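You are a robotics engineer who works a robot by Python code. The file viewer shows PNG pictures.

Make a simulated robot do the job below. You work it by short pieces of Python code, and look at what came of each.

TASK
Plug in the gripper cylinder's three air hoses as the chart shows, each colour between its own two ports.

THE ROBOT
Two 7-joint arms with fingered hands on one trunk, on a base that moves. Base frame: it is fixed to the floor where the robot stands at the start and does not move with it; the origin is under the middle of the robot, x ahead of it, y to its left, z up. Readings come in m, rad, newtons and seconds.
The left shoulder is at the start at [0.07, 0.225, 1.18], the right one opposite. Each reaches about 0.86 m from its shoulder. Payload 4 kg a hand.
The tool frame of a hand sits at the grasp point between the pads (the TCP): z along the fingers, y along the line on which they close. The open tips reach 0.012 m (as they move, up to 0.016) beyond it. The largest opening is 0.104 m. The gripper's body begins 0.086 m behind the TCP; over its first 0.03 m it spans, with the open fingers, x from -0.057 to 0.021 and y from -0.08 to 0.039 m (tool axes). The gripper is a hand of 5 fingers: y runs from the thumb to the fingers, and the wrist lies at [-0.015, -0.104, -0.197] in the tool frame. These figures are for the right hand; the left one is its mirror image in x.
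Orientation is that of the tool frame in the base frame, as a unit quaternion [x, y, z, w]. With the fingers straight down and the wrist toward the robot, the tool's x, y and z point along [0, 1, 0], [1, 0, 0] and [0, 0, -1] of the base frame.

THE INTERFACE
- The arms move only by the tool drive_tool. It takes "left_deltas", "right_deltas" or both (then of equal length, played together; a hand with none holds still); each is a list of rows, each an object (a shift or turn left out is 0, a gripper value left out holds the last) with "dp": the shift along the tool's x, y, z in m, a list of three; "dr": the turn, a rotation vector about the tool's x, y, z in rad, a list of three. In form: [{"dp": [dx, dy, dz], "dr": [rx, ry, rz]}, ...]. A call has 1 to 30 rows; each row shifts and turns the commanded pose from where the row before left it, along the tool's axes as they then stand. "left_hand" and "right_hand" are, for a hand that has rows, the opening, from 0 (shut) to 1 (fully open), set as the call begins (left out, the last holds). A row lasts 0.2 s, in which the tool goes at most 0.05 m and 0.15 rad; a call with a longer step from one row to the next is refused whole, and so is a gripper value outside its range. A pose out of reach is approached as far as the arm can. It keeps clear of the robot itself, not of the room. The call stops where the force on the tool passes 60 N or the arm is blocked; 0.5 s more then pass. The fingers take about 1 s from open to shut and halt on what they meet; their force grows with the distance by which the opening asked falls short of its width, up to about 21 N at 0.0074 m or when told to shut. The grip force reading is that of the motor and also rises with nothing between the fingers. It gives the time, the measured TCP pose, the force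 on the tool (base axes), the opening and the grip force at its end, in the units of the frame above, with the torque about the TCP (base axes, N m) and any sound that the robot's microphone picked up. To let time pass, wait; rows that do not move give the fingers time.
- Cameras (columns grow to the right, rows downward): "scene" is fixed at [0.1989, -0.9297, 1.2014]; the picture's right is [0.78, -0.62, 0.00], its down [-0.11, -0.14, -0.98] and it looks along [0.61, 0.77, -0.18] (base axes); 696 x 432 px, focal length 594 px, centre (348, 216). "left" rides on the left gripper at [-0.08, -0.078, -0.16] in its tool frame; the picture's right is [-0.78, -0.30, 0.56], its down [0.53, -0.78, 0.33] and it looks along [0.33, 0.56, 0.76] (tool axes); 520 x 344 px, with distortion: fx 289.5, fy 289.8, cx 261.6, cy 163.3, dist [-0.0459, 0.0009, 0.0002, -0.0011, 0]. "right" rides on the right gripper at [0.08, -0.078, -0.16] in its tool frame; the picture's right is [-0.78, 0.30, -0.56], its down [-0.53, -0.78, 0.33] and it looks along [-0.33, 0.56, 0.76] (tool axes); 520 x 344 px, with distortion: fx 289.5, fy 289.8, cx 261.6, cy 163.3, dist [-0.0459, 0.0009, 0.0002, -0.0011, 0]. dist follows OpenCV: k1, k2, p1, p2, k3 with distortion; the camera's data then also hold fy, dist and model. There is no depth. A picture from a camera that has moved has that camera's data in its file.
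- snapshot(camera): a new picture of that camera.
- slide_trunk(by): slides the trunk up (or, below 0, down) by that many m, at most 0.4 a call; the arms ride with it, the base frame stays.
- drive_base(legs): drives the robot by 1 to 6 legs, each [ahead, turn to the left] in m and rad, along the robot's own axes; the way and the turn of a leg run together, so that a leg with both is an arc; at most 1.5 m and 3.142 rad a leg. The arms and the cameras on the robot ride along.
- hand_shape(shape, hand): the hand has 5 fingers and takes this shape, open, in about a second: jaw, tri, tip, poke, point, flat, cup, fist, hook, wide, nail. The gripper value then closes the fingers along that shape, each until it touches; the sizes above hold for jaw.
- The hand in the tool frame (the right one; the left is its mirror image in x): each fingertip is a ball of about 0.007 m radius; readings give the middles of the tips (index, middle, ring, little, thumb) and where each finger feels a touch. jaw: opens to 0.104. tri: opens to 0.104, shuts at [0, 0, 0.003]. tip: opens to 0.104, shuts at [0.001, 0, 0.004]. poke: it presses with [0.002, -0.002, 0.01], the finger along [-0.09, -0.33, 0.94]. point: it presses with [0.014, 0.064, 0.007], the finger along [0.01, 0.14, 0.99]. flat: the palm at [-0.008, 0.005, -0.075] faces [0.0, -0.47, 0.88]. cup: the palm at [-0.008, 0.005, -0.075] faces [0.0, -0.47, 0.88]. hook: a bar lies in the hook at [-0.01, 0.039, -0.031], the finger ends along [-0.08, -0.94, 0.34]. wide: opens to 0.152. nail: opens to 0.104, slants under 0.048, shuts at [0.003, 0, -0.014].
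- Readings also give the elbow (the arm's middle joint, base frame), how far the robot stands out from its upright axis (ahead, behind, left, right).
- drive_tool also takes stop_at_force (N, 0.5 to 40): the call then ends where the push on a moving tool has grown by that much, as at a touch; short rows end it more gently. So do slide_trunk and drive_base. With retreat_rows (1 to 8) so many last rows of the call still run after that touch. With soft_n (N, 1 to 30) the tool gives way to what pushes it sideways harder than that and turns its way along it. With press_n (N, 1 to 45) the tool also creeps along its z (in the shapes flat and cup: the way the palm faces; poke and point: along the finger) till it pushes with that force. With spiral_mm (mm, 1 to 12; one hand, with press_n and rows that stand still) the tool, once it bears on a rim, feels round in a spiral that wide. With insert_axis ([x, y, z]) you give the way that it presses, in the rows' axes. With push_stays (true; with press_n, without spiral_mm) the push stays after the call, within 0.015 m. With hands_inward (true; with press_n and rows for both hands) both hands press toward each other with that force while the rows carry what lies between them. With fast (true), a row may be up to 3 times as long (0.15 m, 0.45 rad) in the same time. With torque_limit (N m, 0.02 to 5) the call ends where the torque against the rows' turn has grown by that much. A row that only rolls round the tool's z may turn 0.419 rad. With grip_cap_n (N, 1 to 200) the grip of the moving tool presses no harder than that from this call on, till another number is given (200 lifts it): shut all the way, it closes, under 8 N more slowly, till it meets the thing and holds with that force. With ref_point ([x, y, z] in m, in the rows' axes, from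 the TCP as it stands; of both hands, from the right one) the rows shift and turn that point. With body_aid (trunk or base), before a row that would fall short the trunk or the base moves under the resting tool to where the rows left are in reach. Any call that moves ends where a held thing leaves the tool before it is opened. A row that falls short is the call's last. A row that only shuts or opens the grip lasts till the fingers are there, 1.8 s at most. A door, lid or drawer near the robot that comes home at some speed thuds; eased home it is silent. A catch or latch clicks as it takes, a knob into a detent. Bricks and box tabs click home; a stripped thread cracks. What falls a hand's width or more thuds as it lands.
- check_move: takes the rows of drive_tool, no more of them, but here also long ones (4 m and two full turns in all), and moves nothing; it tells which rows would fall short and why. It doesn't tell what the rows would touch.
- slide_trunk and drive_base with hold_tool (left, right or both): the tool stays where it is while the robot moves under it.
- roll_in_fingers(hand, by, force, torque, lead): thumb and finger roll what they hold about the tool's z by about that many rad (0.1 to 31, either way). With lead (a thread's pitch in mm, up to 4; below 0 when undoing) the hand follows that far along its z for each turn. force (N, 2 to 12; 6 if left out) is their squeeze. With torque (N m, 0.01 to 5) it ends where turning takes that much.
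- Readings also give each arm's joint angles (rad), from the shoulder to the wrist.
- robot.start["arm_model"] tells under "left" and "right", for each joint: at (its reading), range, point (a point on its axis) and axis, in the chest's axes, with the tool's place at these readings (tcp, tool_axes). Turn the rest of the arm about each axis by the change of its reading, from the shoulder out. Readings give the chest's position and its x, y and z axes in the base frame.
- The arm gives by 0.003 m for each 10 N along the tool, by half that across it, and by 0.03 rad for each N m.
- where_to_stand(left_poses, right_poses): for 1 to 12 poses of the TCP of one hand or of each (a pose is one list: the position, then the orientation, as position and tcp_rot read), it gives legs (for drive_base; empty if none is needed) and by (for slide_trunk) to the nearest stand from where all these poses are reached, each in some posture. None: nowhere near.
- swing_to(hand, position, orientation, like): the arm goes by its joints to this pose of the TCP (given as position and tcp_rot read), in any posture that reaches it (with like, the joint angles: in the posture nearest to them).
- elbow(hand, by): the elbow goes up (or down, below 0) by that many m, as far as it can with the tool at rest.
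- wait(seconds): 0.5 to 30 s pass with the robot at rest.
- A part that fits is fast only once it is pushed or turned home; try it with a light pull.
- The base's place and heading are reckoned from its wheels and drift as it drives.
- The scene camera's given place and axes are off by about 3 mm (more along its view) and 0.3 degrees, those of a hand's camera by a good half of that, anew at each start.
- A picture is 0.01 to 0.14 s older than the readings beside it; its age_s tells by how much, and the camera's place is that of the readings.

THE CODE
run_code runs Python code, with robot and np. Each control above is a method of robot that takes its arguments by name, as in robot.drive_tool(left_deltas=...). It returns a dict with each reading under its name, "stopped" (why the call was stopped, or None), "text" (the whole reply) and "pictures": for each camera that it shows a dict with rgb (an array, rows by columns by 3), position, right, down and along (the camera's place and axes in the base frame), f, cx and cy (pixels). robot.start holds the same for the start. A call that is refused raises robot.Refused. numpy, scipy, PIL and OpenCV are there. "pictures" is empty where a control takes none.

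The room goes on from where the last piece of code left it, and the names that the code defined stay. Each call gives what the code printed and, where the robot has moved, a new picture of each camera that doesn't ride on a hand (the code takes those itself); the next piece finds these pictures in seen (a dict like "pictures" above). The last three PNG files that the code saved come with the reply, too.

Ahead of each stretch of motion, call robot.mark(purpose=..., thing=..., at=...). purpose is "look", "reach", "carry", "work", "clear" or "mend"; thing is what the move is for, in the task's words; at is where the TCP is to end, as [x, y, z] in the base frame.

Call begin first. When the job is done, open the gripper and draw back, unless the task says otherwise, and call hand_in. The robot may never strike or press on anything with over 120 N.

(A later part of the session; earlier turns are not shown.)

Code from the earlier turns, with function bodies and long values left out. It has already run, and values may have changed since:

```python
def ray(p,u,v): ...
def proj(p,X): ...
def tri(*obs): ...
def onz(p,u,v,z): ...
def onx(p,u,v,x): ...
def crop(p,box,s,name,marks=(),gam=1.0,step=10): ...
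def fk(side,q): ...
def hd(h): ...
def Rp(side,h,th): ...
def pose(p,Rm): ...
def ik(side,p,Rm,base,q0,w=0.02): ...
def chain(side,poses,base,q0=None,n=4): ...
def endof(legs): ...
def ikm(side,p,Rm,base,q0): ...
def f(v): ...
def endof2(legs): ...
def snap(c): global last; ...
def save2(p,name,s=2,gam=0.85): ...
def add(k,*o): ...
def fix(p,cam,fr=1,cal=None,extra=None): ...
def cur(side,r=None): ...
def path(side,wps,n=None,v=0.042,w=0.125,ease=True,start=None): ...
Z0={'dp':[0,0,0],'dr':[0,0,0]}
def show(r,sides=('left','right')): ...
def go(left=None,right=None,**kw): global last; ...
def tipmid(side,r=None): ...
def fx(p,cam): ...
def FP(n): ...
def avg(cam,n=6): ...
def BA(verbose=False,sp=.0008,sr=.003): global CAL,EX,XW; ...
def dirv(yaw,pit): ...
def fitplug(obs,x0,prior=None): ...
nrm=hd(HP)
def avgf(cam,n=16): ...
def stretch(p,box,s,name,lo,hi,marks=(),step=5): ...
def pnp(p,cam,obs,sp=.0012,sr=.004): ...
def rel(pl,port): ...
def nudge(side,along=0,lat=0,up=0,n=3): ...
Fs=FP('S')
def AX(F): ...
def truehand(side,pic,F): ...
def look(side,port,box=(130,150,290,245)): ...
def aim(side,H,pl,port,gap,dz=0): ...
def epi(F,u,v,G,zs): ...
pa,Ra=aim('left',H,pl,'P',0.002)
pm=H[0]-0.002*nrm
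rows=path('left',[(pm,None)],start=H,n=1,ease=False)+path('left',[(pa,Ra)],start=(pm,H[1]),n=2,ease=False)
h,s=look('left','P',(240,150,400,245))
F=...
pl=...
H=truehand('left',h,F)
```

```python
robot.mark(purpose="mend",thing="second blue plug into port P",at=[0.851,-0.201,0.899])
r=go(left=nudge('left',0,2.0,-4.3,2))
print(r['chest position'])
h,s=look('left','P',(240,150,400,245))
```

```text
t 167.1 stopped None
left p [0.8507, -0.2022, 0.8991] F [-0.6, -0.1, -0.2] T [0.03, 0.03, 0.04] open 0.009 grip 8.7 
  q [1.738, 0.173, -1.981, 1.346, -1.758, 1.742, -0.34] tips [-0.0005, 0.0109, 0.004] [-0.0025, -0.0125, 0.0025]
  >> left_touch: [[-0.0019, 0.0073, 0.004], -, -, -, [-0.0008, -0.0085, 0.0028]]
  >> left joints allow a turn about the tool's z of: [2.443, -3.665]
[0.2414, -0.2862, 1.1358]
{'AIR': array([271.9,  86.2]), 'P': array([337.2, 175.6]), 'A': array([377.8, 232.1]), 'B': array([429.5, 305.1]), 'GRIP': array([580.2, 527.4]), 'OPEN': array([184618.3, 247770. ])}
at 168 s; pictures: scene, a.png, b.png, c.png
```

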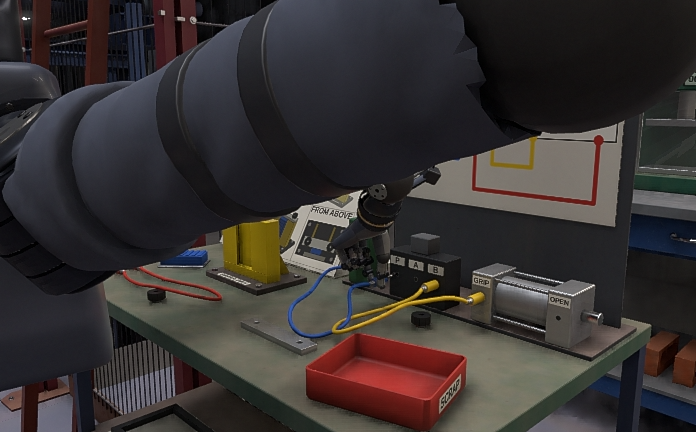

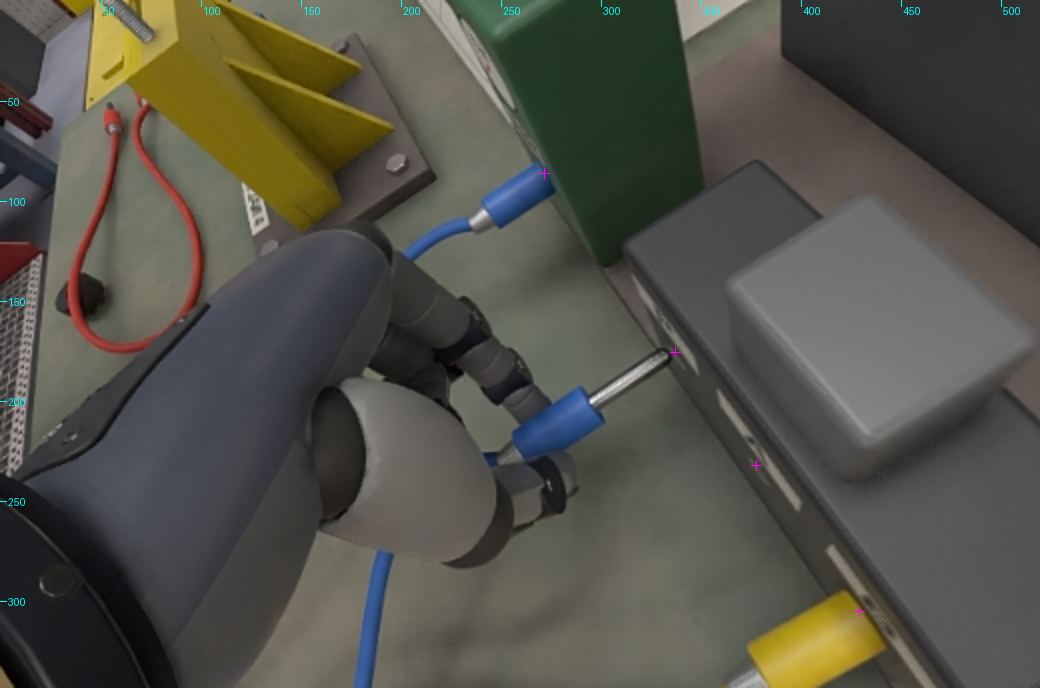

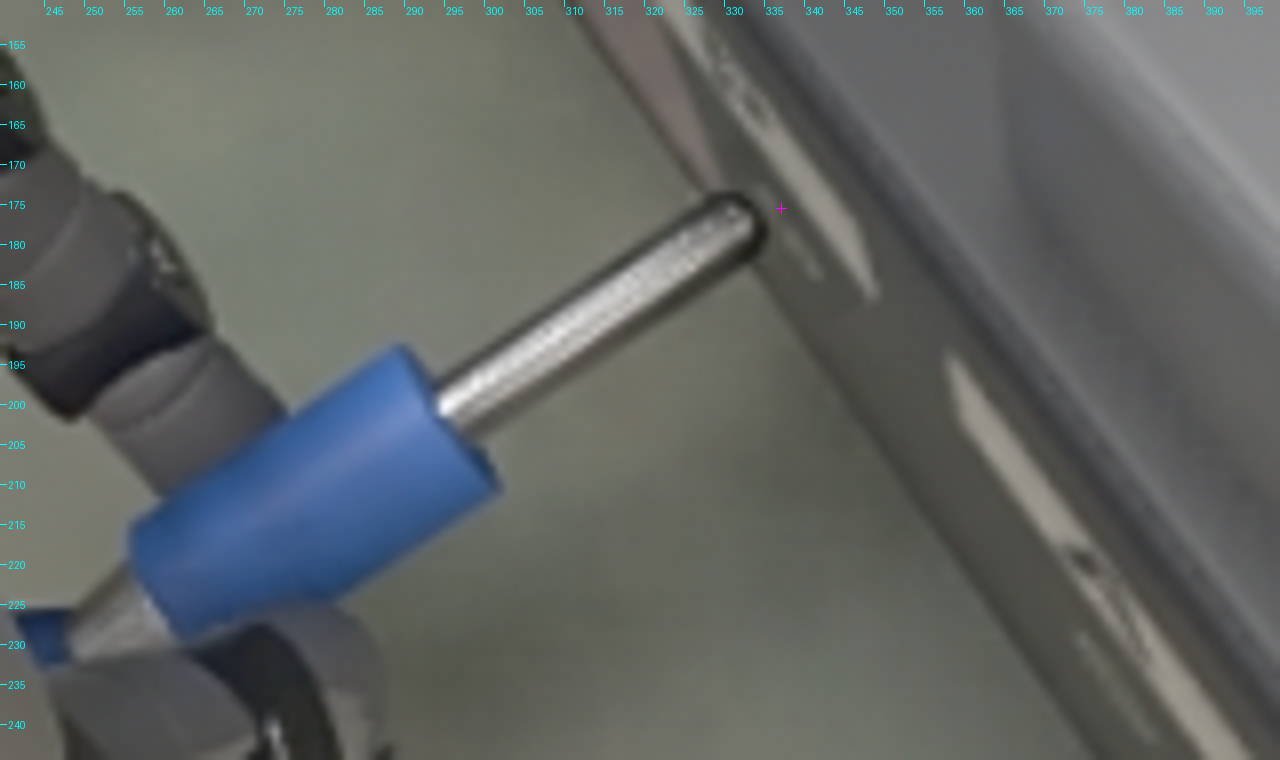

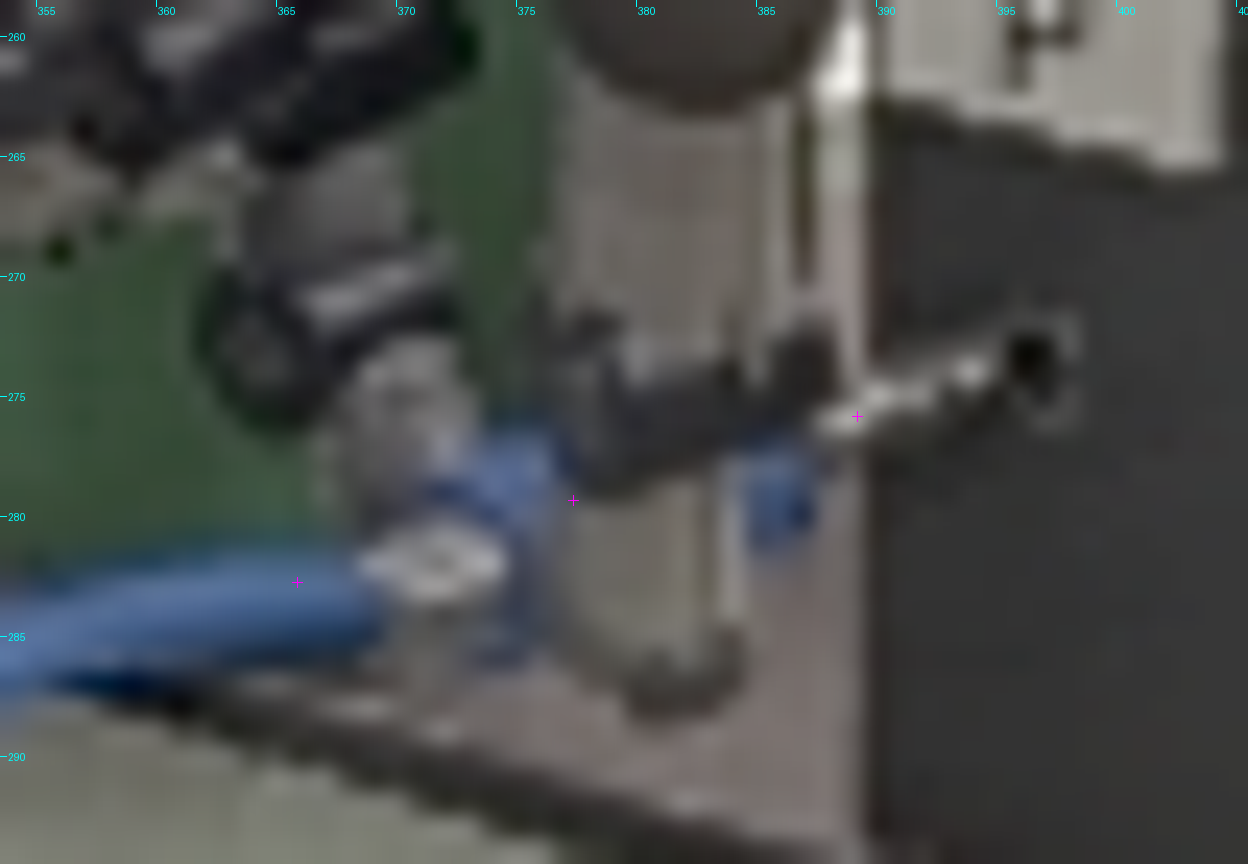

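```python
F=pnp(h,'left',[('P',338.25,178.7,.5),('A',379.0,235.5,.5),('AIR',272.5,88.0,1.),('B',432.5,310.5,2),('jawbolt',198.0,80.5,1.)],sp=.002)
pl=fitplug([(F,0,334.75,175.75,.6,.3),(F,0.030,295.9,201.5,.6,.3),(F,0.058,261.75,224.5,.8,.6),(Fs,0.0,396.0,273.4,1.2,.4),(Fs,0.064,371.6,282.0,1.5,.4)],[0.89,-0.2,0.9,5,0])
rel(pl,'P')
H=truehand('left',h,F);print(H[0],proj(Fs,XW['P']),proj(F,XW['P']))
```

```text
pnp [-0.0004 -0.0016  0.0012  0.0004  0.0005 -0.0004] res [-0.1 -0.5  0.2  0.4 -0.2 -0.1 -0.6 -0.4  0.4  0.5]
tip [ 0.9014 -0.1947  0.8995] yaw 6.7 pitch 1.8 res [ 0.7  0.1  0.4 -0.2 -1.3  0.4 -0.6 -0.  -0.5 -0.4]
tip rel: along -0.4 lat 3.1 up -0.7 mm; yaw err 1.5 pitch 1.8
[ 0.8511 -0.2001  0.899 ] [396.8475 273.5926] [338.1795 178.4375]
at 168 s; pictures: none, as the robot has not moved
```

```python
robot.mark(purpose="mend",thing="second blue plug into port P",at=[0.851,-0.204,0.8995])
r=go(left=nudge('left',0,-2.0,0.5,1))
print(r['chest position'])
h,s=look('left','P',(240,150,400,245))
```

```text
t 168.8 stopped None
left p [0.8503, -0.2033, 0.8989] F [-0.5, -0.2, 0.1] T [-0.02, -0.01, 0.0] open 0.009 grip 9.0 
  q [1.738, 0.166, -1.979, 1.339, -1.756, 1.744, -0.342] tips [-0.0005, 0.0109, 0.004] [-0.0009, -0.0134, 0.0026]
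  >> left_touch: [[-0.0018, 0.0068, 0.0047], -, -, -, [-0.0002, -0.0077, 0.0026]]
  >> left joints allow a turn about the tool's z of: [2.443, -3.491]
[0.2414, -0.2864, 1.1358]
{'AIR': array([269.5,  84.7]), 'P': array([333. , 171.7]), 'A': array([372.1, 226.2]), 'B': array([421.8, 296.5]), 'GRIP': array([568.6, 511.9]), 'OPEN': array([48481.9, 64753.8])}
at 170 s; pictures: scene, a.png, b.png, c.png
```

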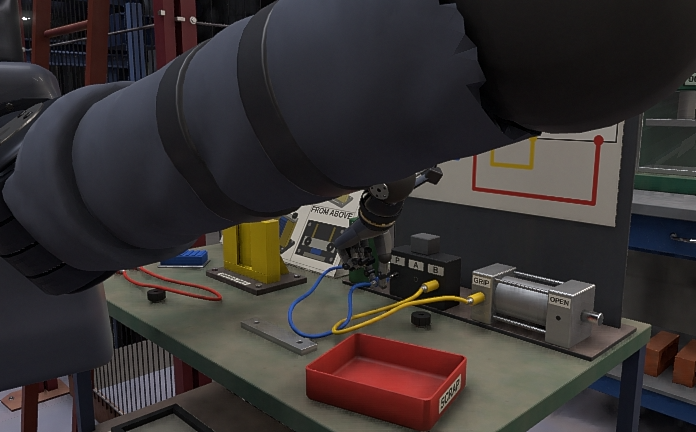

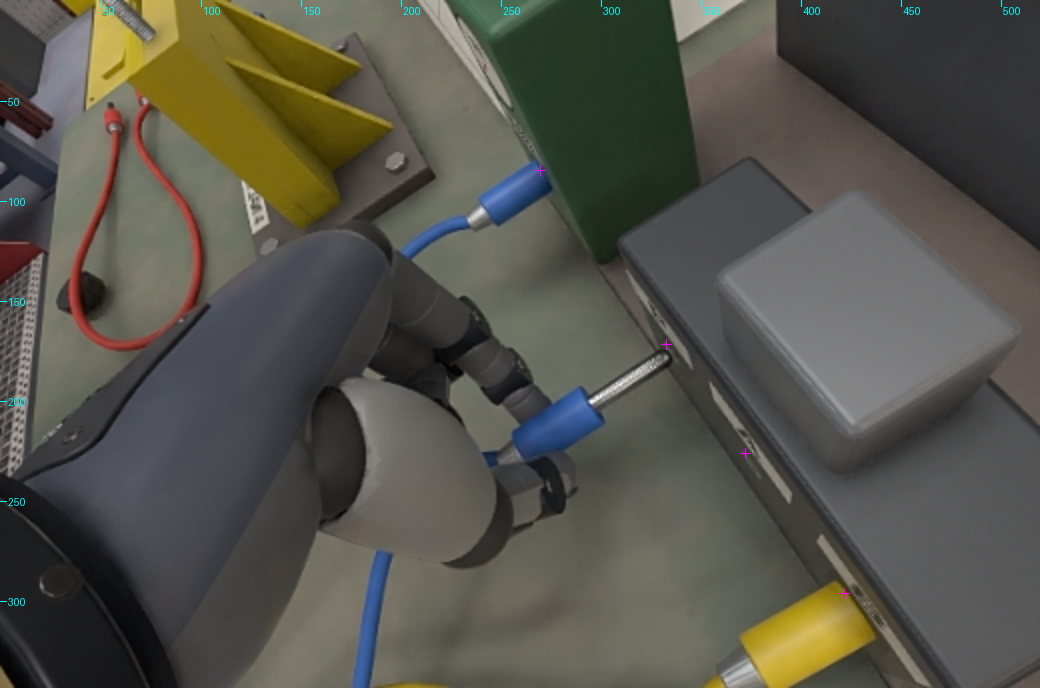

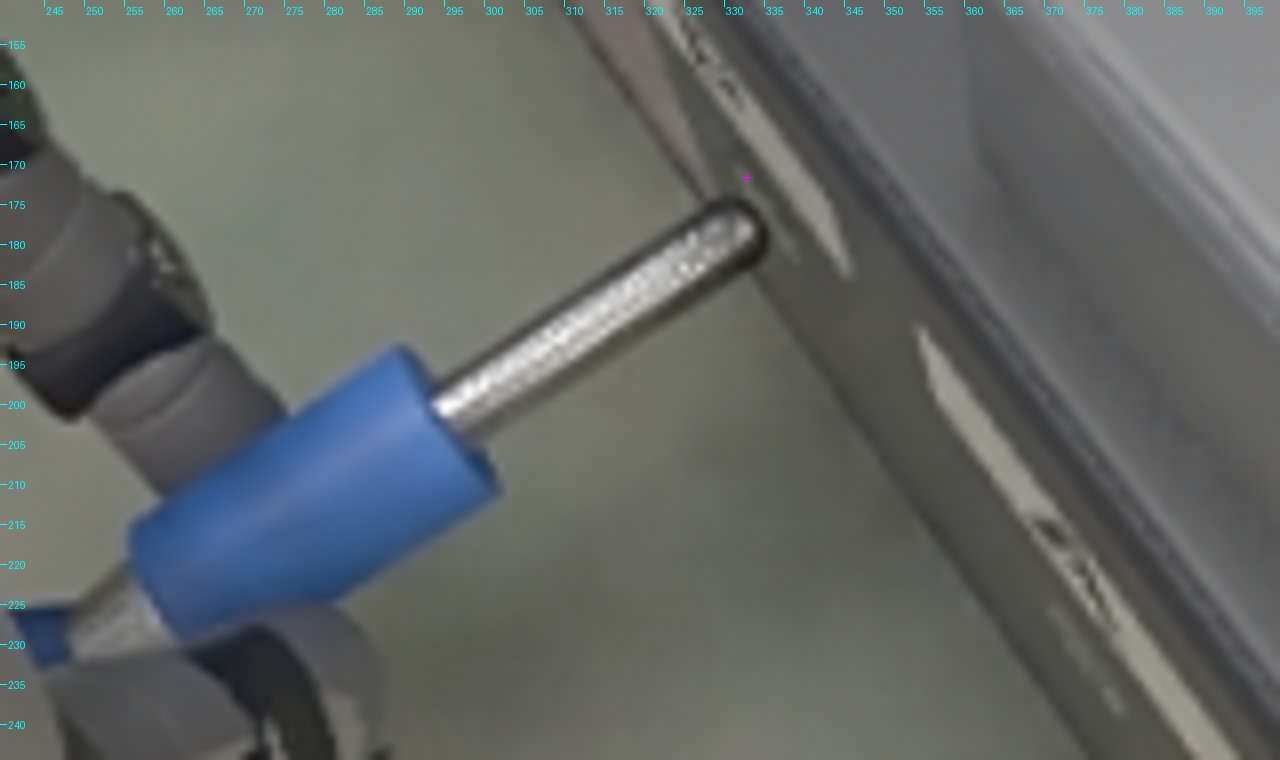

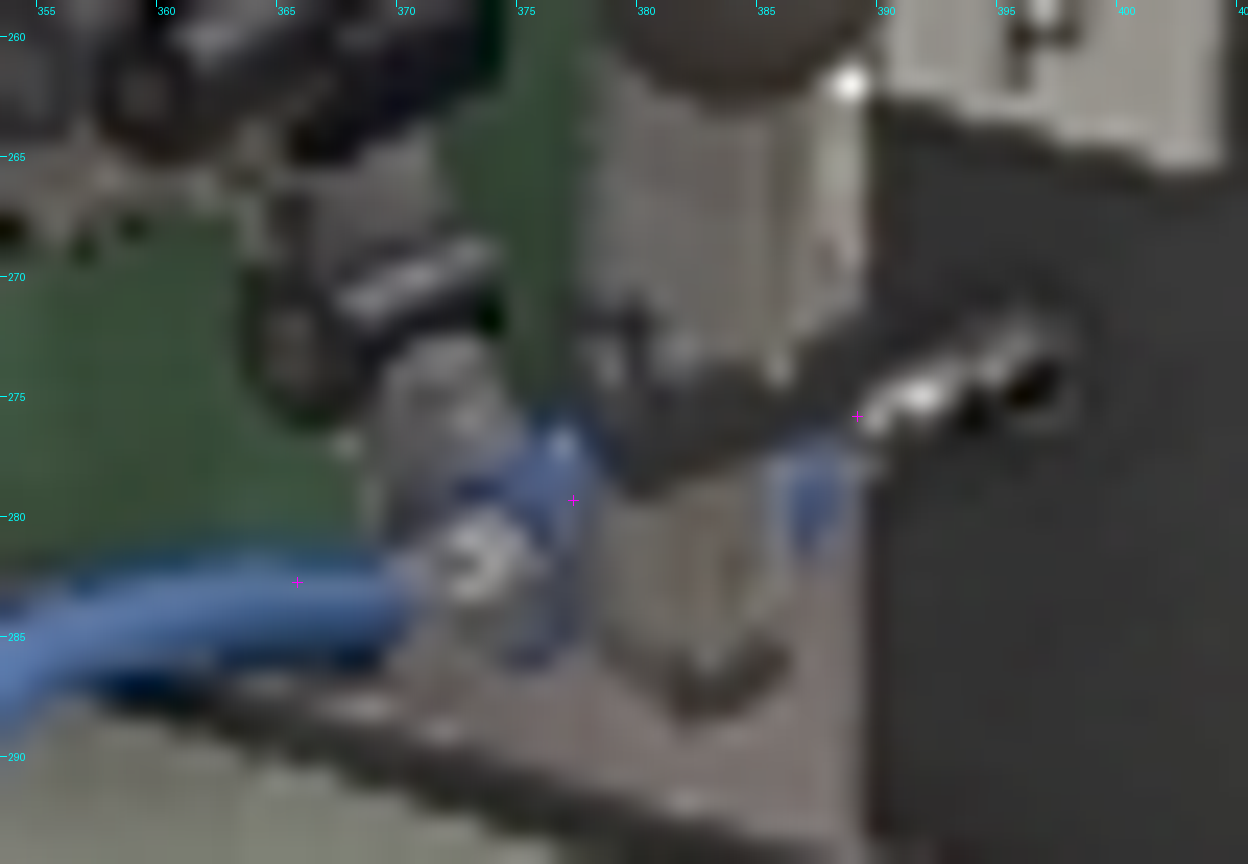

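```python
robot.mark(purpose="work",thing="second blue plug into port P",at=[0.881,-0.200,0.899])
r=go(left=nudge('left',14,0.3,-0.6,5),stop_at_force=4.5)
h,s=look('left','P',(240,150,400,245))
```

```text
t 171.7 stopped stopped in row 5 (left hand): the force on the tool changed by as much as was asked; the commanded pose now lies on the row's line, as far along as the tool got
left p [0.8616, -0.2011, 0.8993] F [-3.6, -0.6, 0.1] T [-0.02, 0.0, 0.04] open 0.0089 grip 8.9 
  q [1.731, 0.155, -1.983, 1.288, -1.763, 1.731, -0.38] tips [-0.0005, 0.0109, 0.004] [-0.0001, -0.0127, 0.0024]
  >> left_touch: [[-0.0019, 0.0066, 0.0038], -, -, -, [0.0002, -0.0083, 0.003]]
  >> left joints allow a turn about the tool's z of: [2.443, -3.665]
  >> stopped in row 5 (left hand): the force on the tool changed by as much as was asked; the commanded pose now lies on the row's line, as far along as the tool got
{'AIR': array([260.1,  92.3]), 'P': array([321.3, 182.2]), 'A': array([359.2, 238.6]), 'B': array([407.5, 311.3]), 'GRIP': array([550.5, 533.1]), 'OPEN': array([65984.9, 95185.6])}
at 172 s; pictures: scene, a.png, b.png, c.png
```

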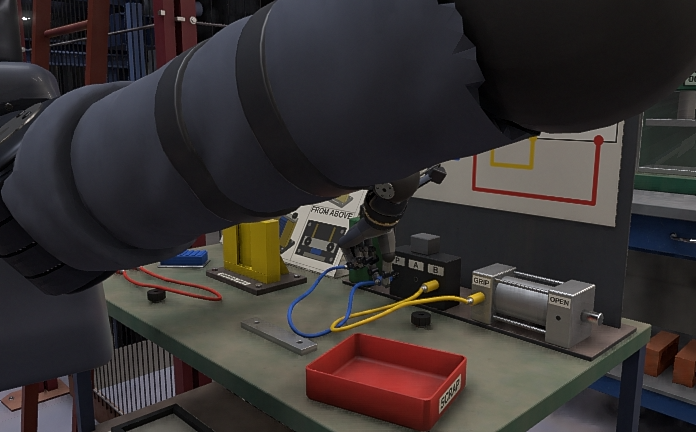

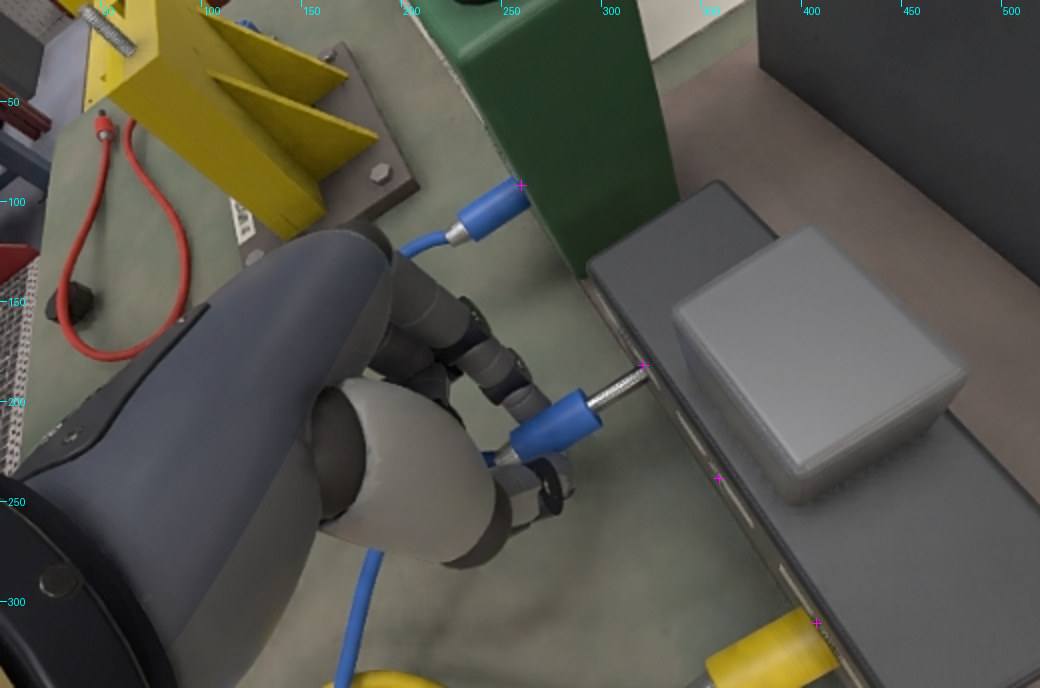

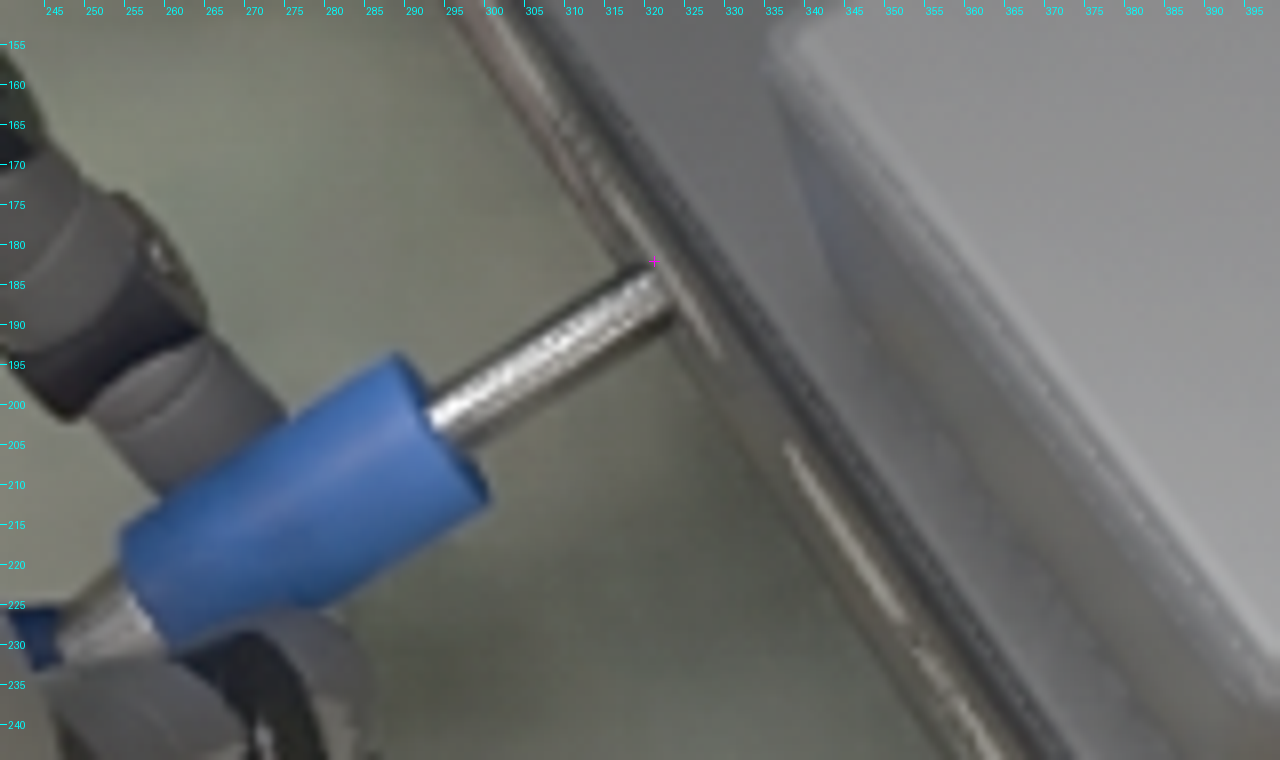

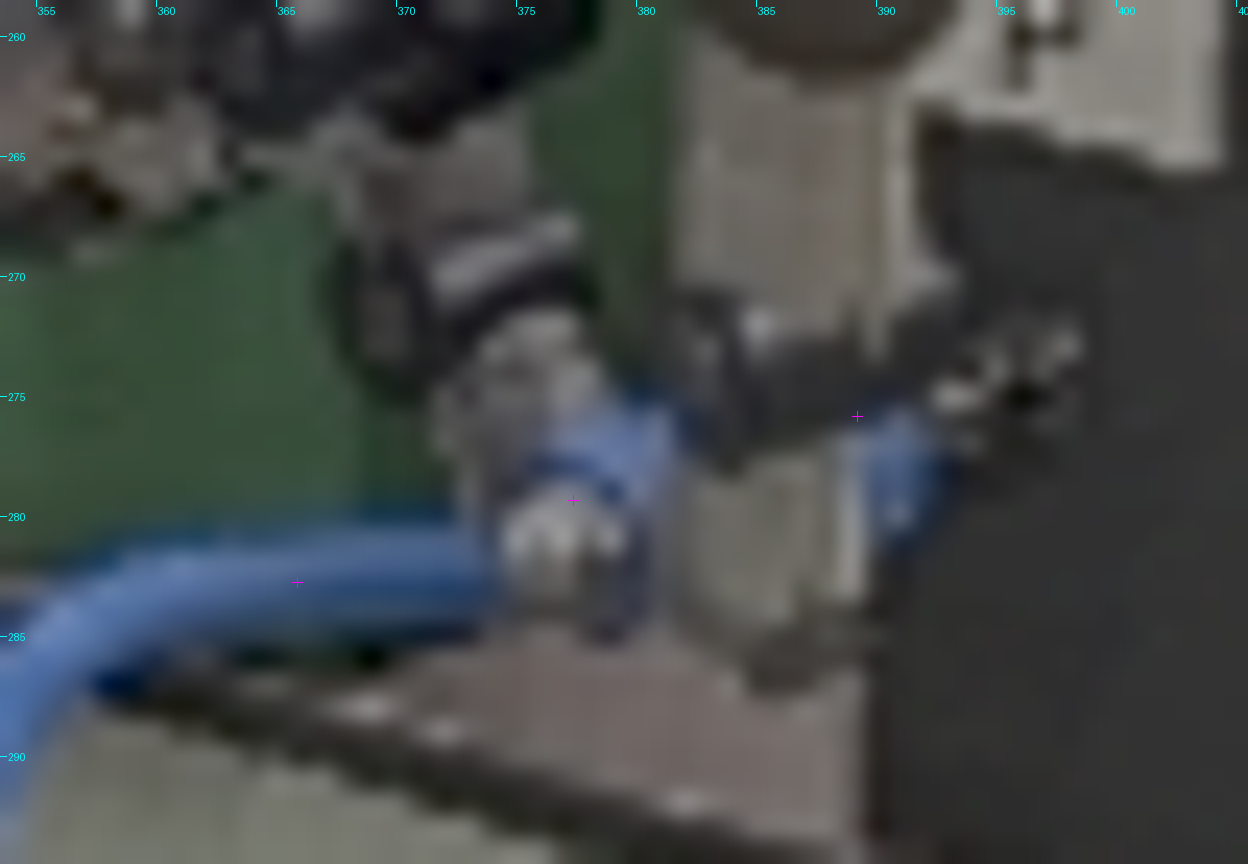

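```python
robot.mark(purpose="work",thing="second blue plug into port P",at=[0.884,-0.199,0.900])
r=go(left=nudge('left',8,0,1.3,2)+nudge('left',23,0,0,6),left_hand=0.0,grip_cap_n=200,stop_at_force=25)
h,s=look('left','P',(240,150,400,245))
```

```text
t 173.8 stopped None
left p [0.8847, -0.1993, 0.9016] F [-18.3, -1.8, 2.5] T [0.0, 0.06, 0.18] open 0.0065 grip 21.2 
  q [1.712, 0.112, -1.986, 1.141, -1.766, 1.714, -0.48] tips [-0.0008, 0.0109, 0.0051] [0.0065, -0.0122, 0.0016]
  >> left_touch: [[-0.0009, 0.0072, 0.0034], -, -, -, [0.0064, -0.0082, 0.0021]]
  >> left joints allow a turn about the tool's z of: [2.269, -1.047]
{'AIR': array([236.2, 109.2]), 'P': array([288.3, 201.8]), 'A': array([320.6, 259.5]), 'B': array([361.7, 333.4]), 'GRIP': array([486.3, 558.5]), 'OPEN': array([22739.2, 40221.6])}
at 174 s; pictures: scene, a.png, b.png, c.png
```

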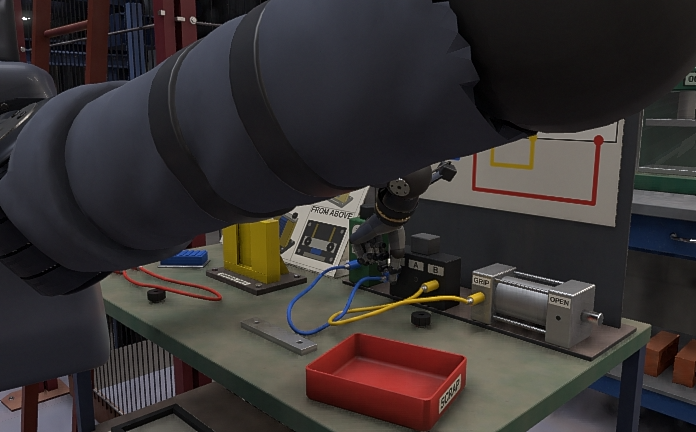

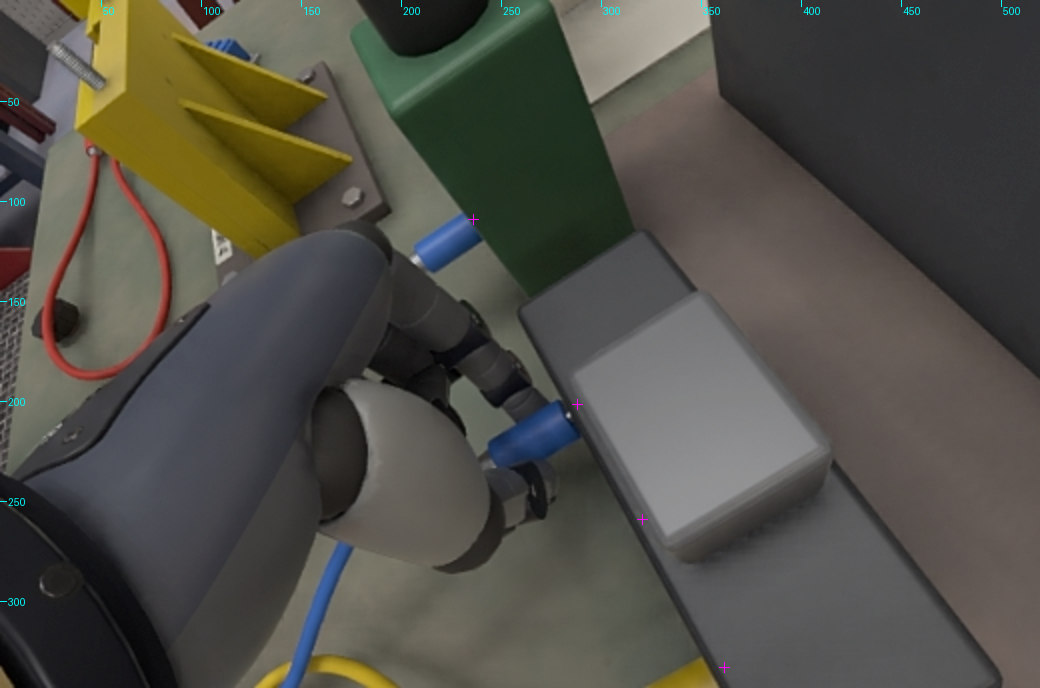

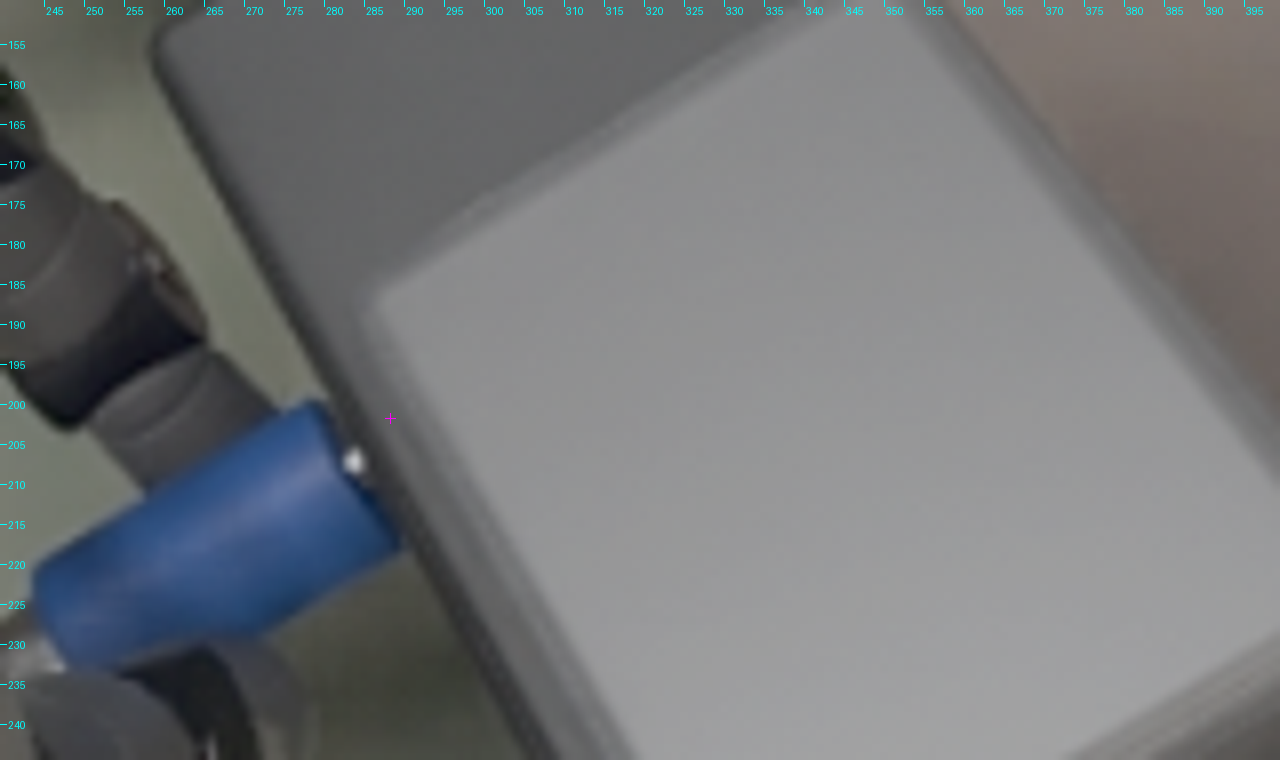

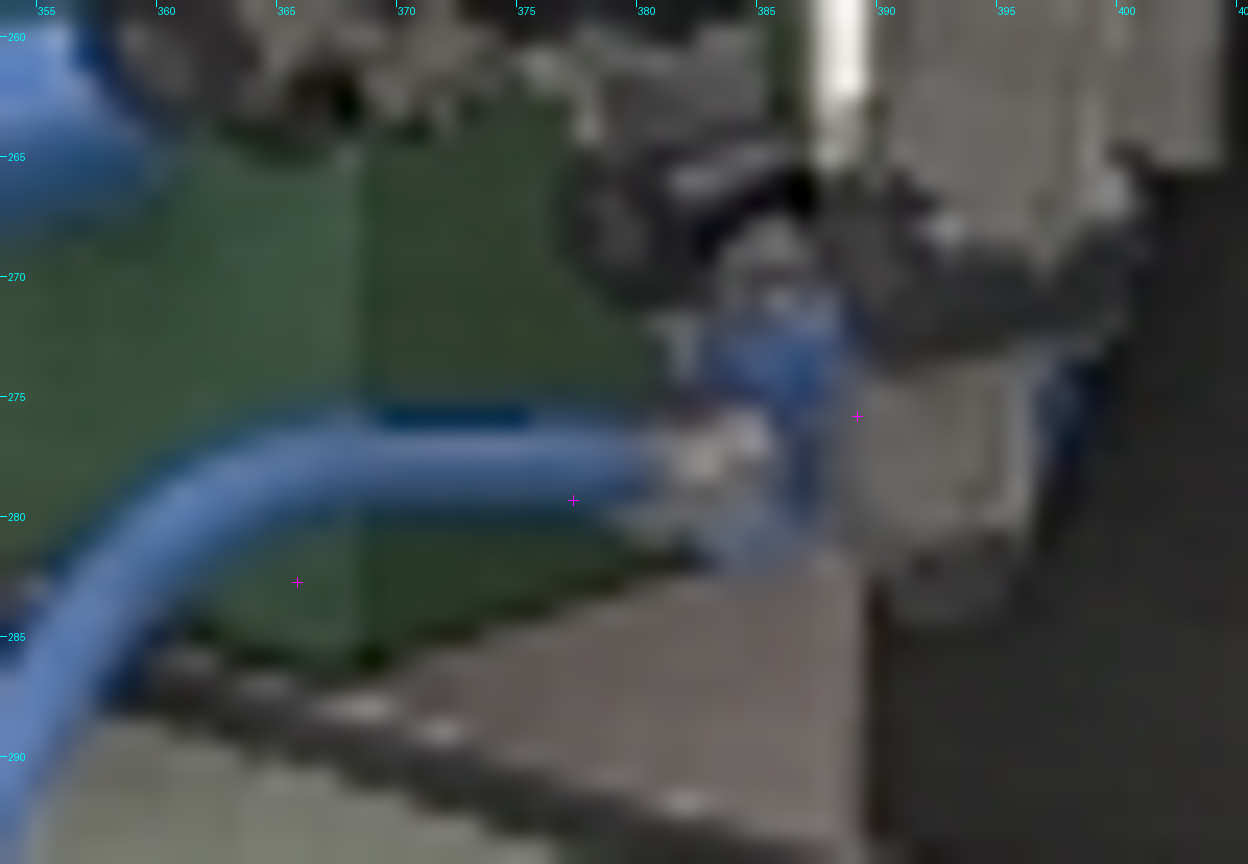

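```python
robot.mark(purpose="work",thing="second blue plug into port P",at=[0.890,-0.199,0.901])
r=go(left=nudge('left',8,0,0,3),stop_at_force=12)
h,s=look('left','P',(240,150,400,245))
```

```text
t 174.9 stopped None
left p [0.8907, -0.1999, 0.901] F [-21.0, -2.7, 1.1] T [0.0, 0.1, 0.22] open 0.0064 grip 20.8 
  q [1.705, 0.099, -1.99, 1.098, -1.77, 1.705, -0.508] tips [-0.0008, 0.0109, 0.0051] [0.0065, -0.0122, 0.0016]
  >> left_touch: [[-0.0015, 0.0067, 0.0047], -, -, -, [0.0073, -0.0081, 0.0014]]
  >> left joints allow a turn about the tool's z of: [2.269, -0.873]
  >> heard: snap
{'AIR': array([230.1, 112. ]), 'P': array([280.5, 205.1]), 'A': array([311.7, 262.9]), 'B': array([351.4, 336.9]), 'GRIP': array([472.1, 562.1]), 'OPEN': array([16786.5, 30986.2])}
at 175 s; pictures: scene, a.png, b.png, c.png
```

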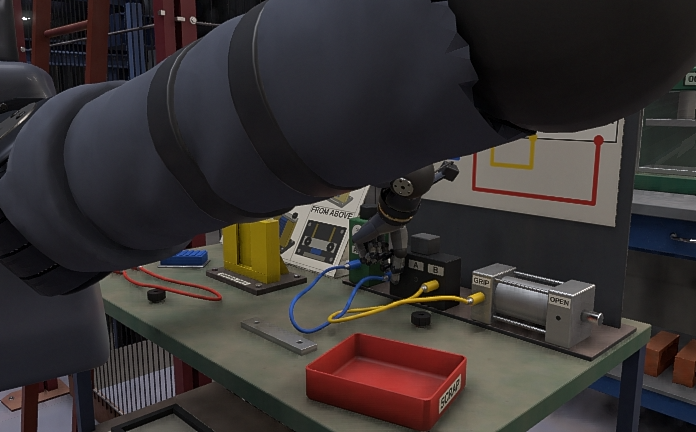

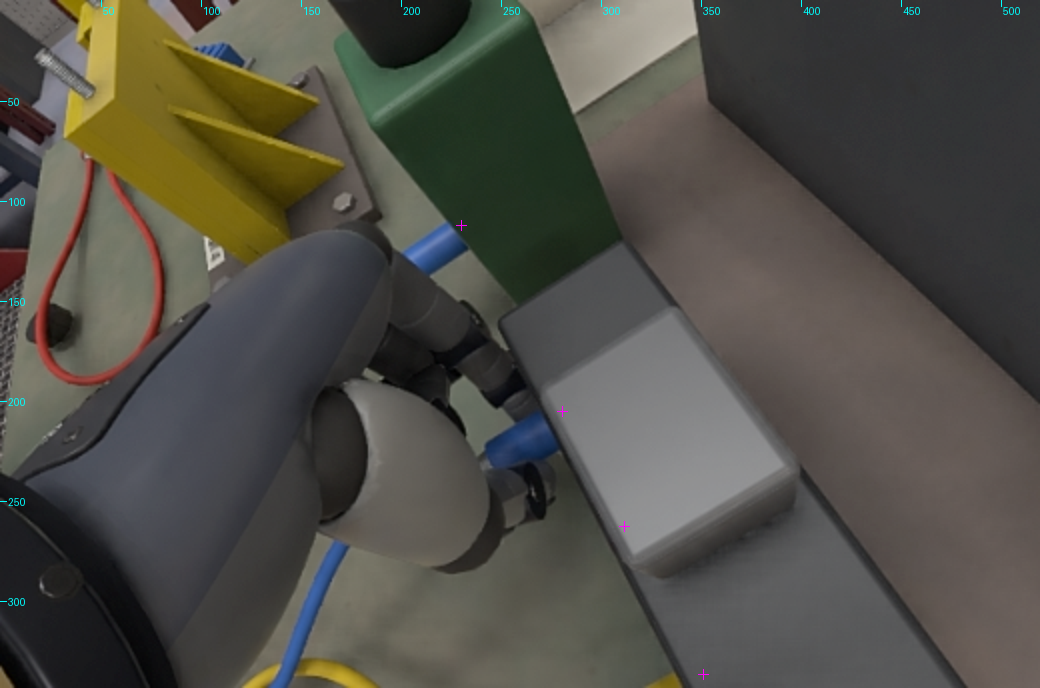

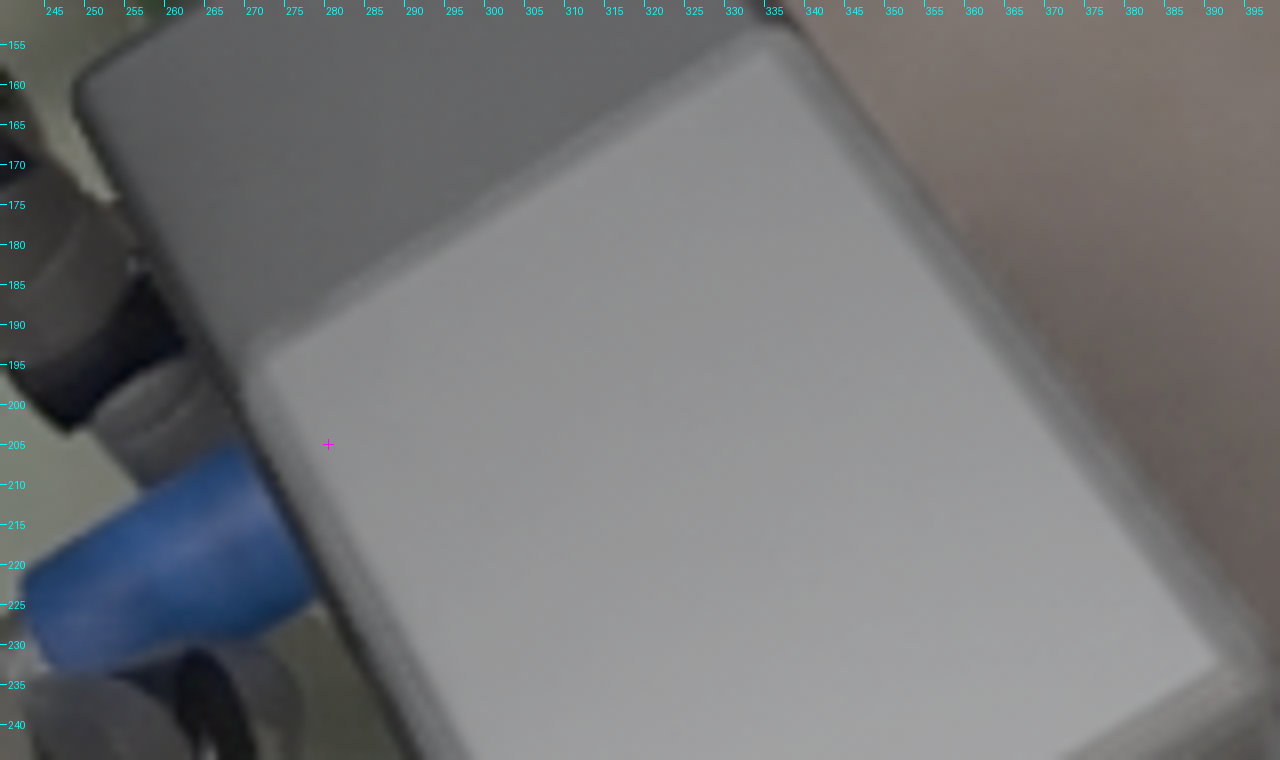

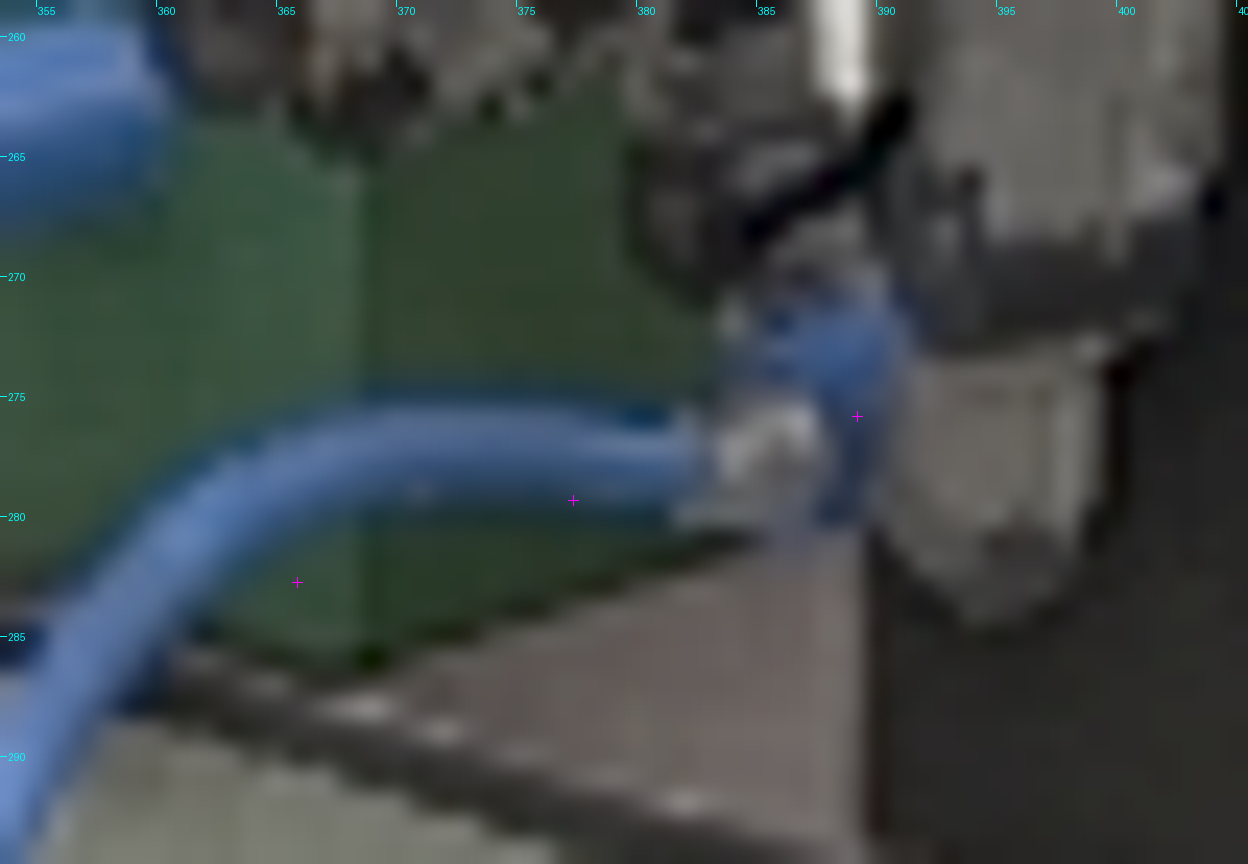

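```python
robot.mark(purpose="work",thing="second blue plug in port P, light pull",at=[0.880,-0.200,0.901])
r=go(left=nudge('left',-15,0,0,4)+[Z0]*2)
h,s=look('left','P',(240,150,400,245))
```

```text
t 176.2 stopped None
left p [0.8872, -0.1983, 0.9016] F [3.1, -1.5, 3.4] T [-0.02, 0.04, 0.1] open 0.0065 grip 20.9 
  q [1.716, 0.122, -1.988, 1.162, -1.778, 1.707, -0.463] tips [-0.0012, 0.0098, 0.0045] [0.0038, -0.0132, 0.0031]
  >> left_mean force: [2.61, -1.99, 3.59]
  >> left_touch: [[-0.0026, 0.006, 0.0032], -, -, -, [0.0038, -0.0093, 0.0024]]
  >> right_mean force: [-0.22, -0.19, -0.01]
  >> left joints allow a turn about the tool's z of: [2.269, -3.665]
{'AIR': array([234.9, 111.9]), 'P': array([287.5, 206. ]), 'A': array([320.1, 264.6]), 'B': array([361.7, 339.7]), 'GRIP': array([487. , 566.9]), 'OPEN': array([30358.1, 54207.4])}
at 176 s; pictures: scene, a.png, b.png, c.png
```

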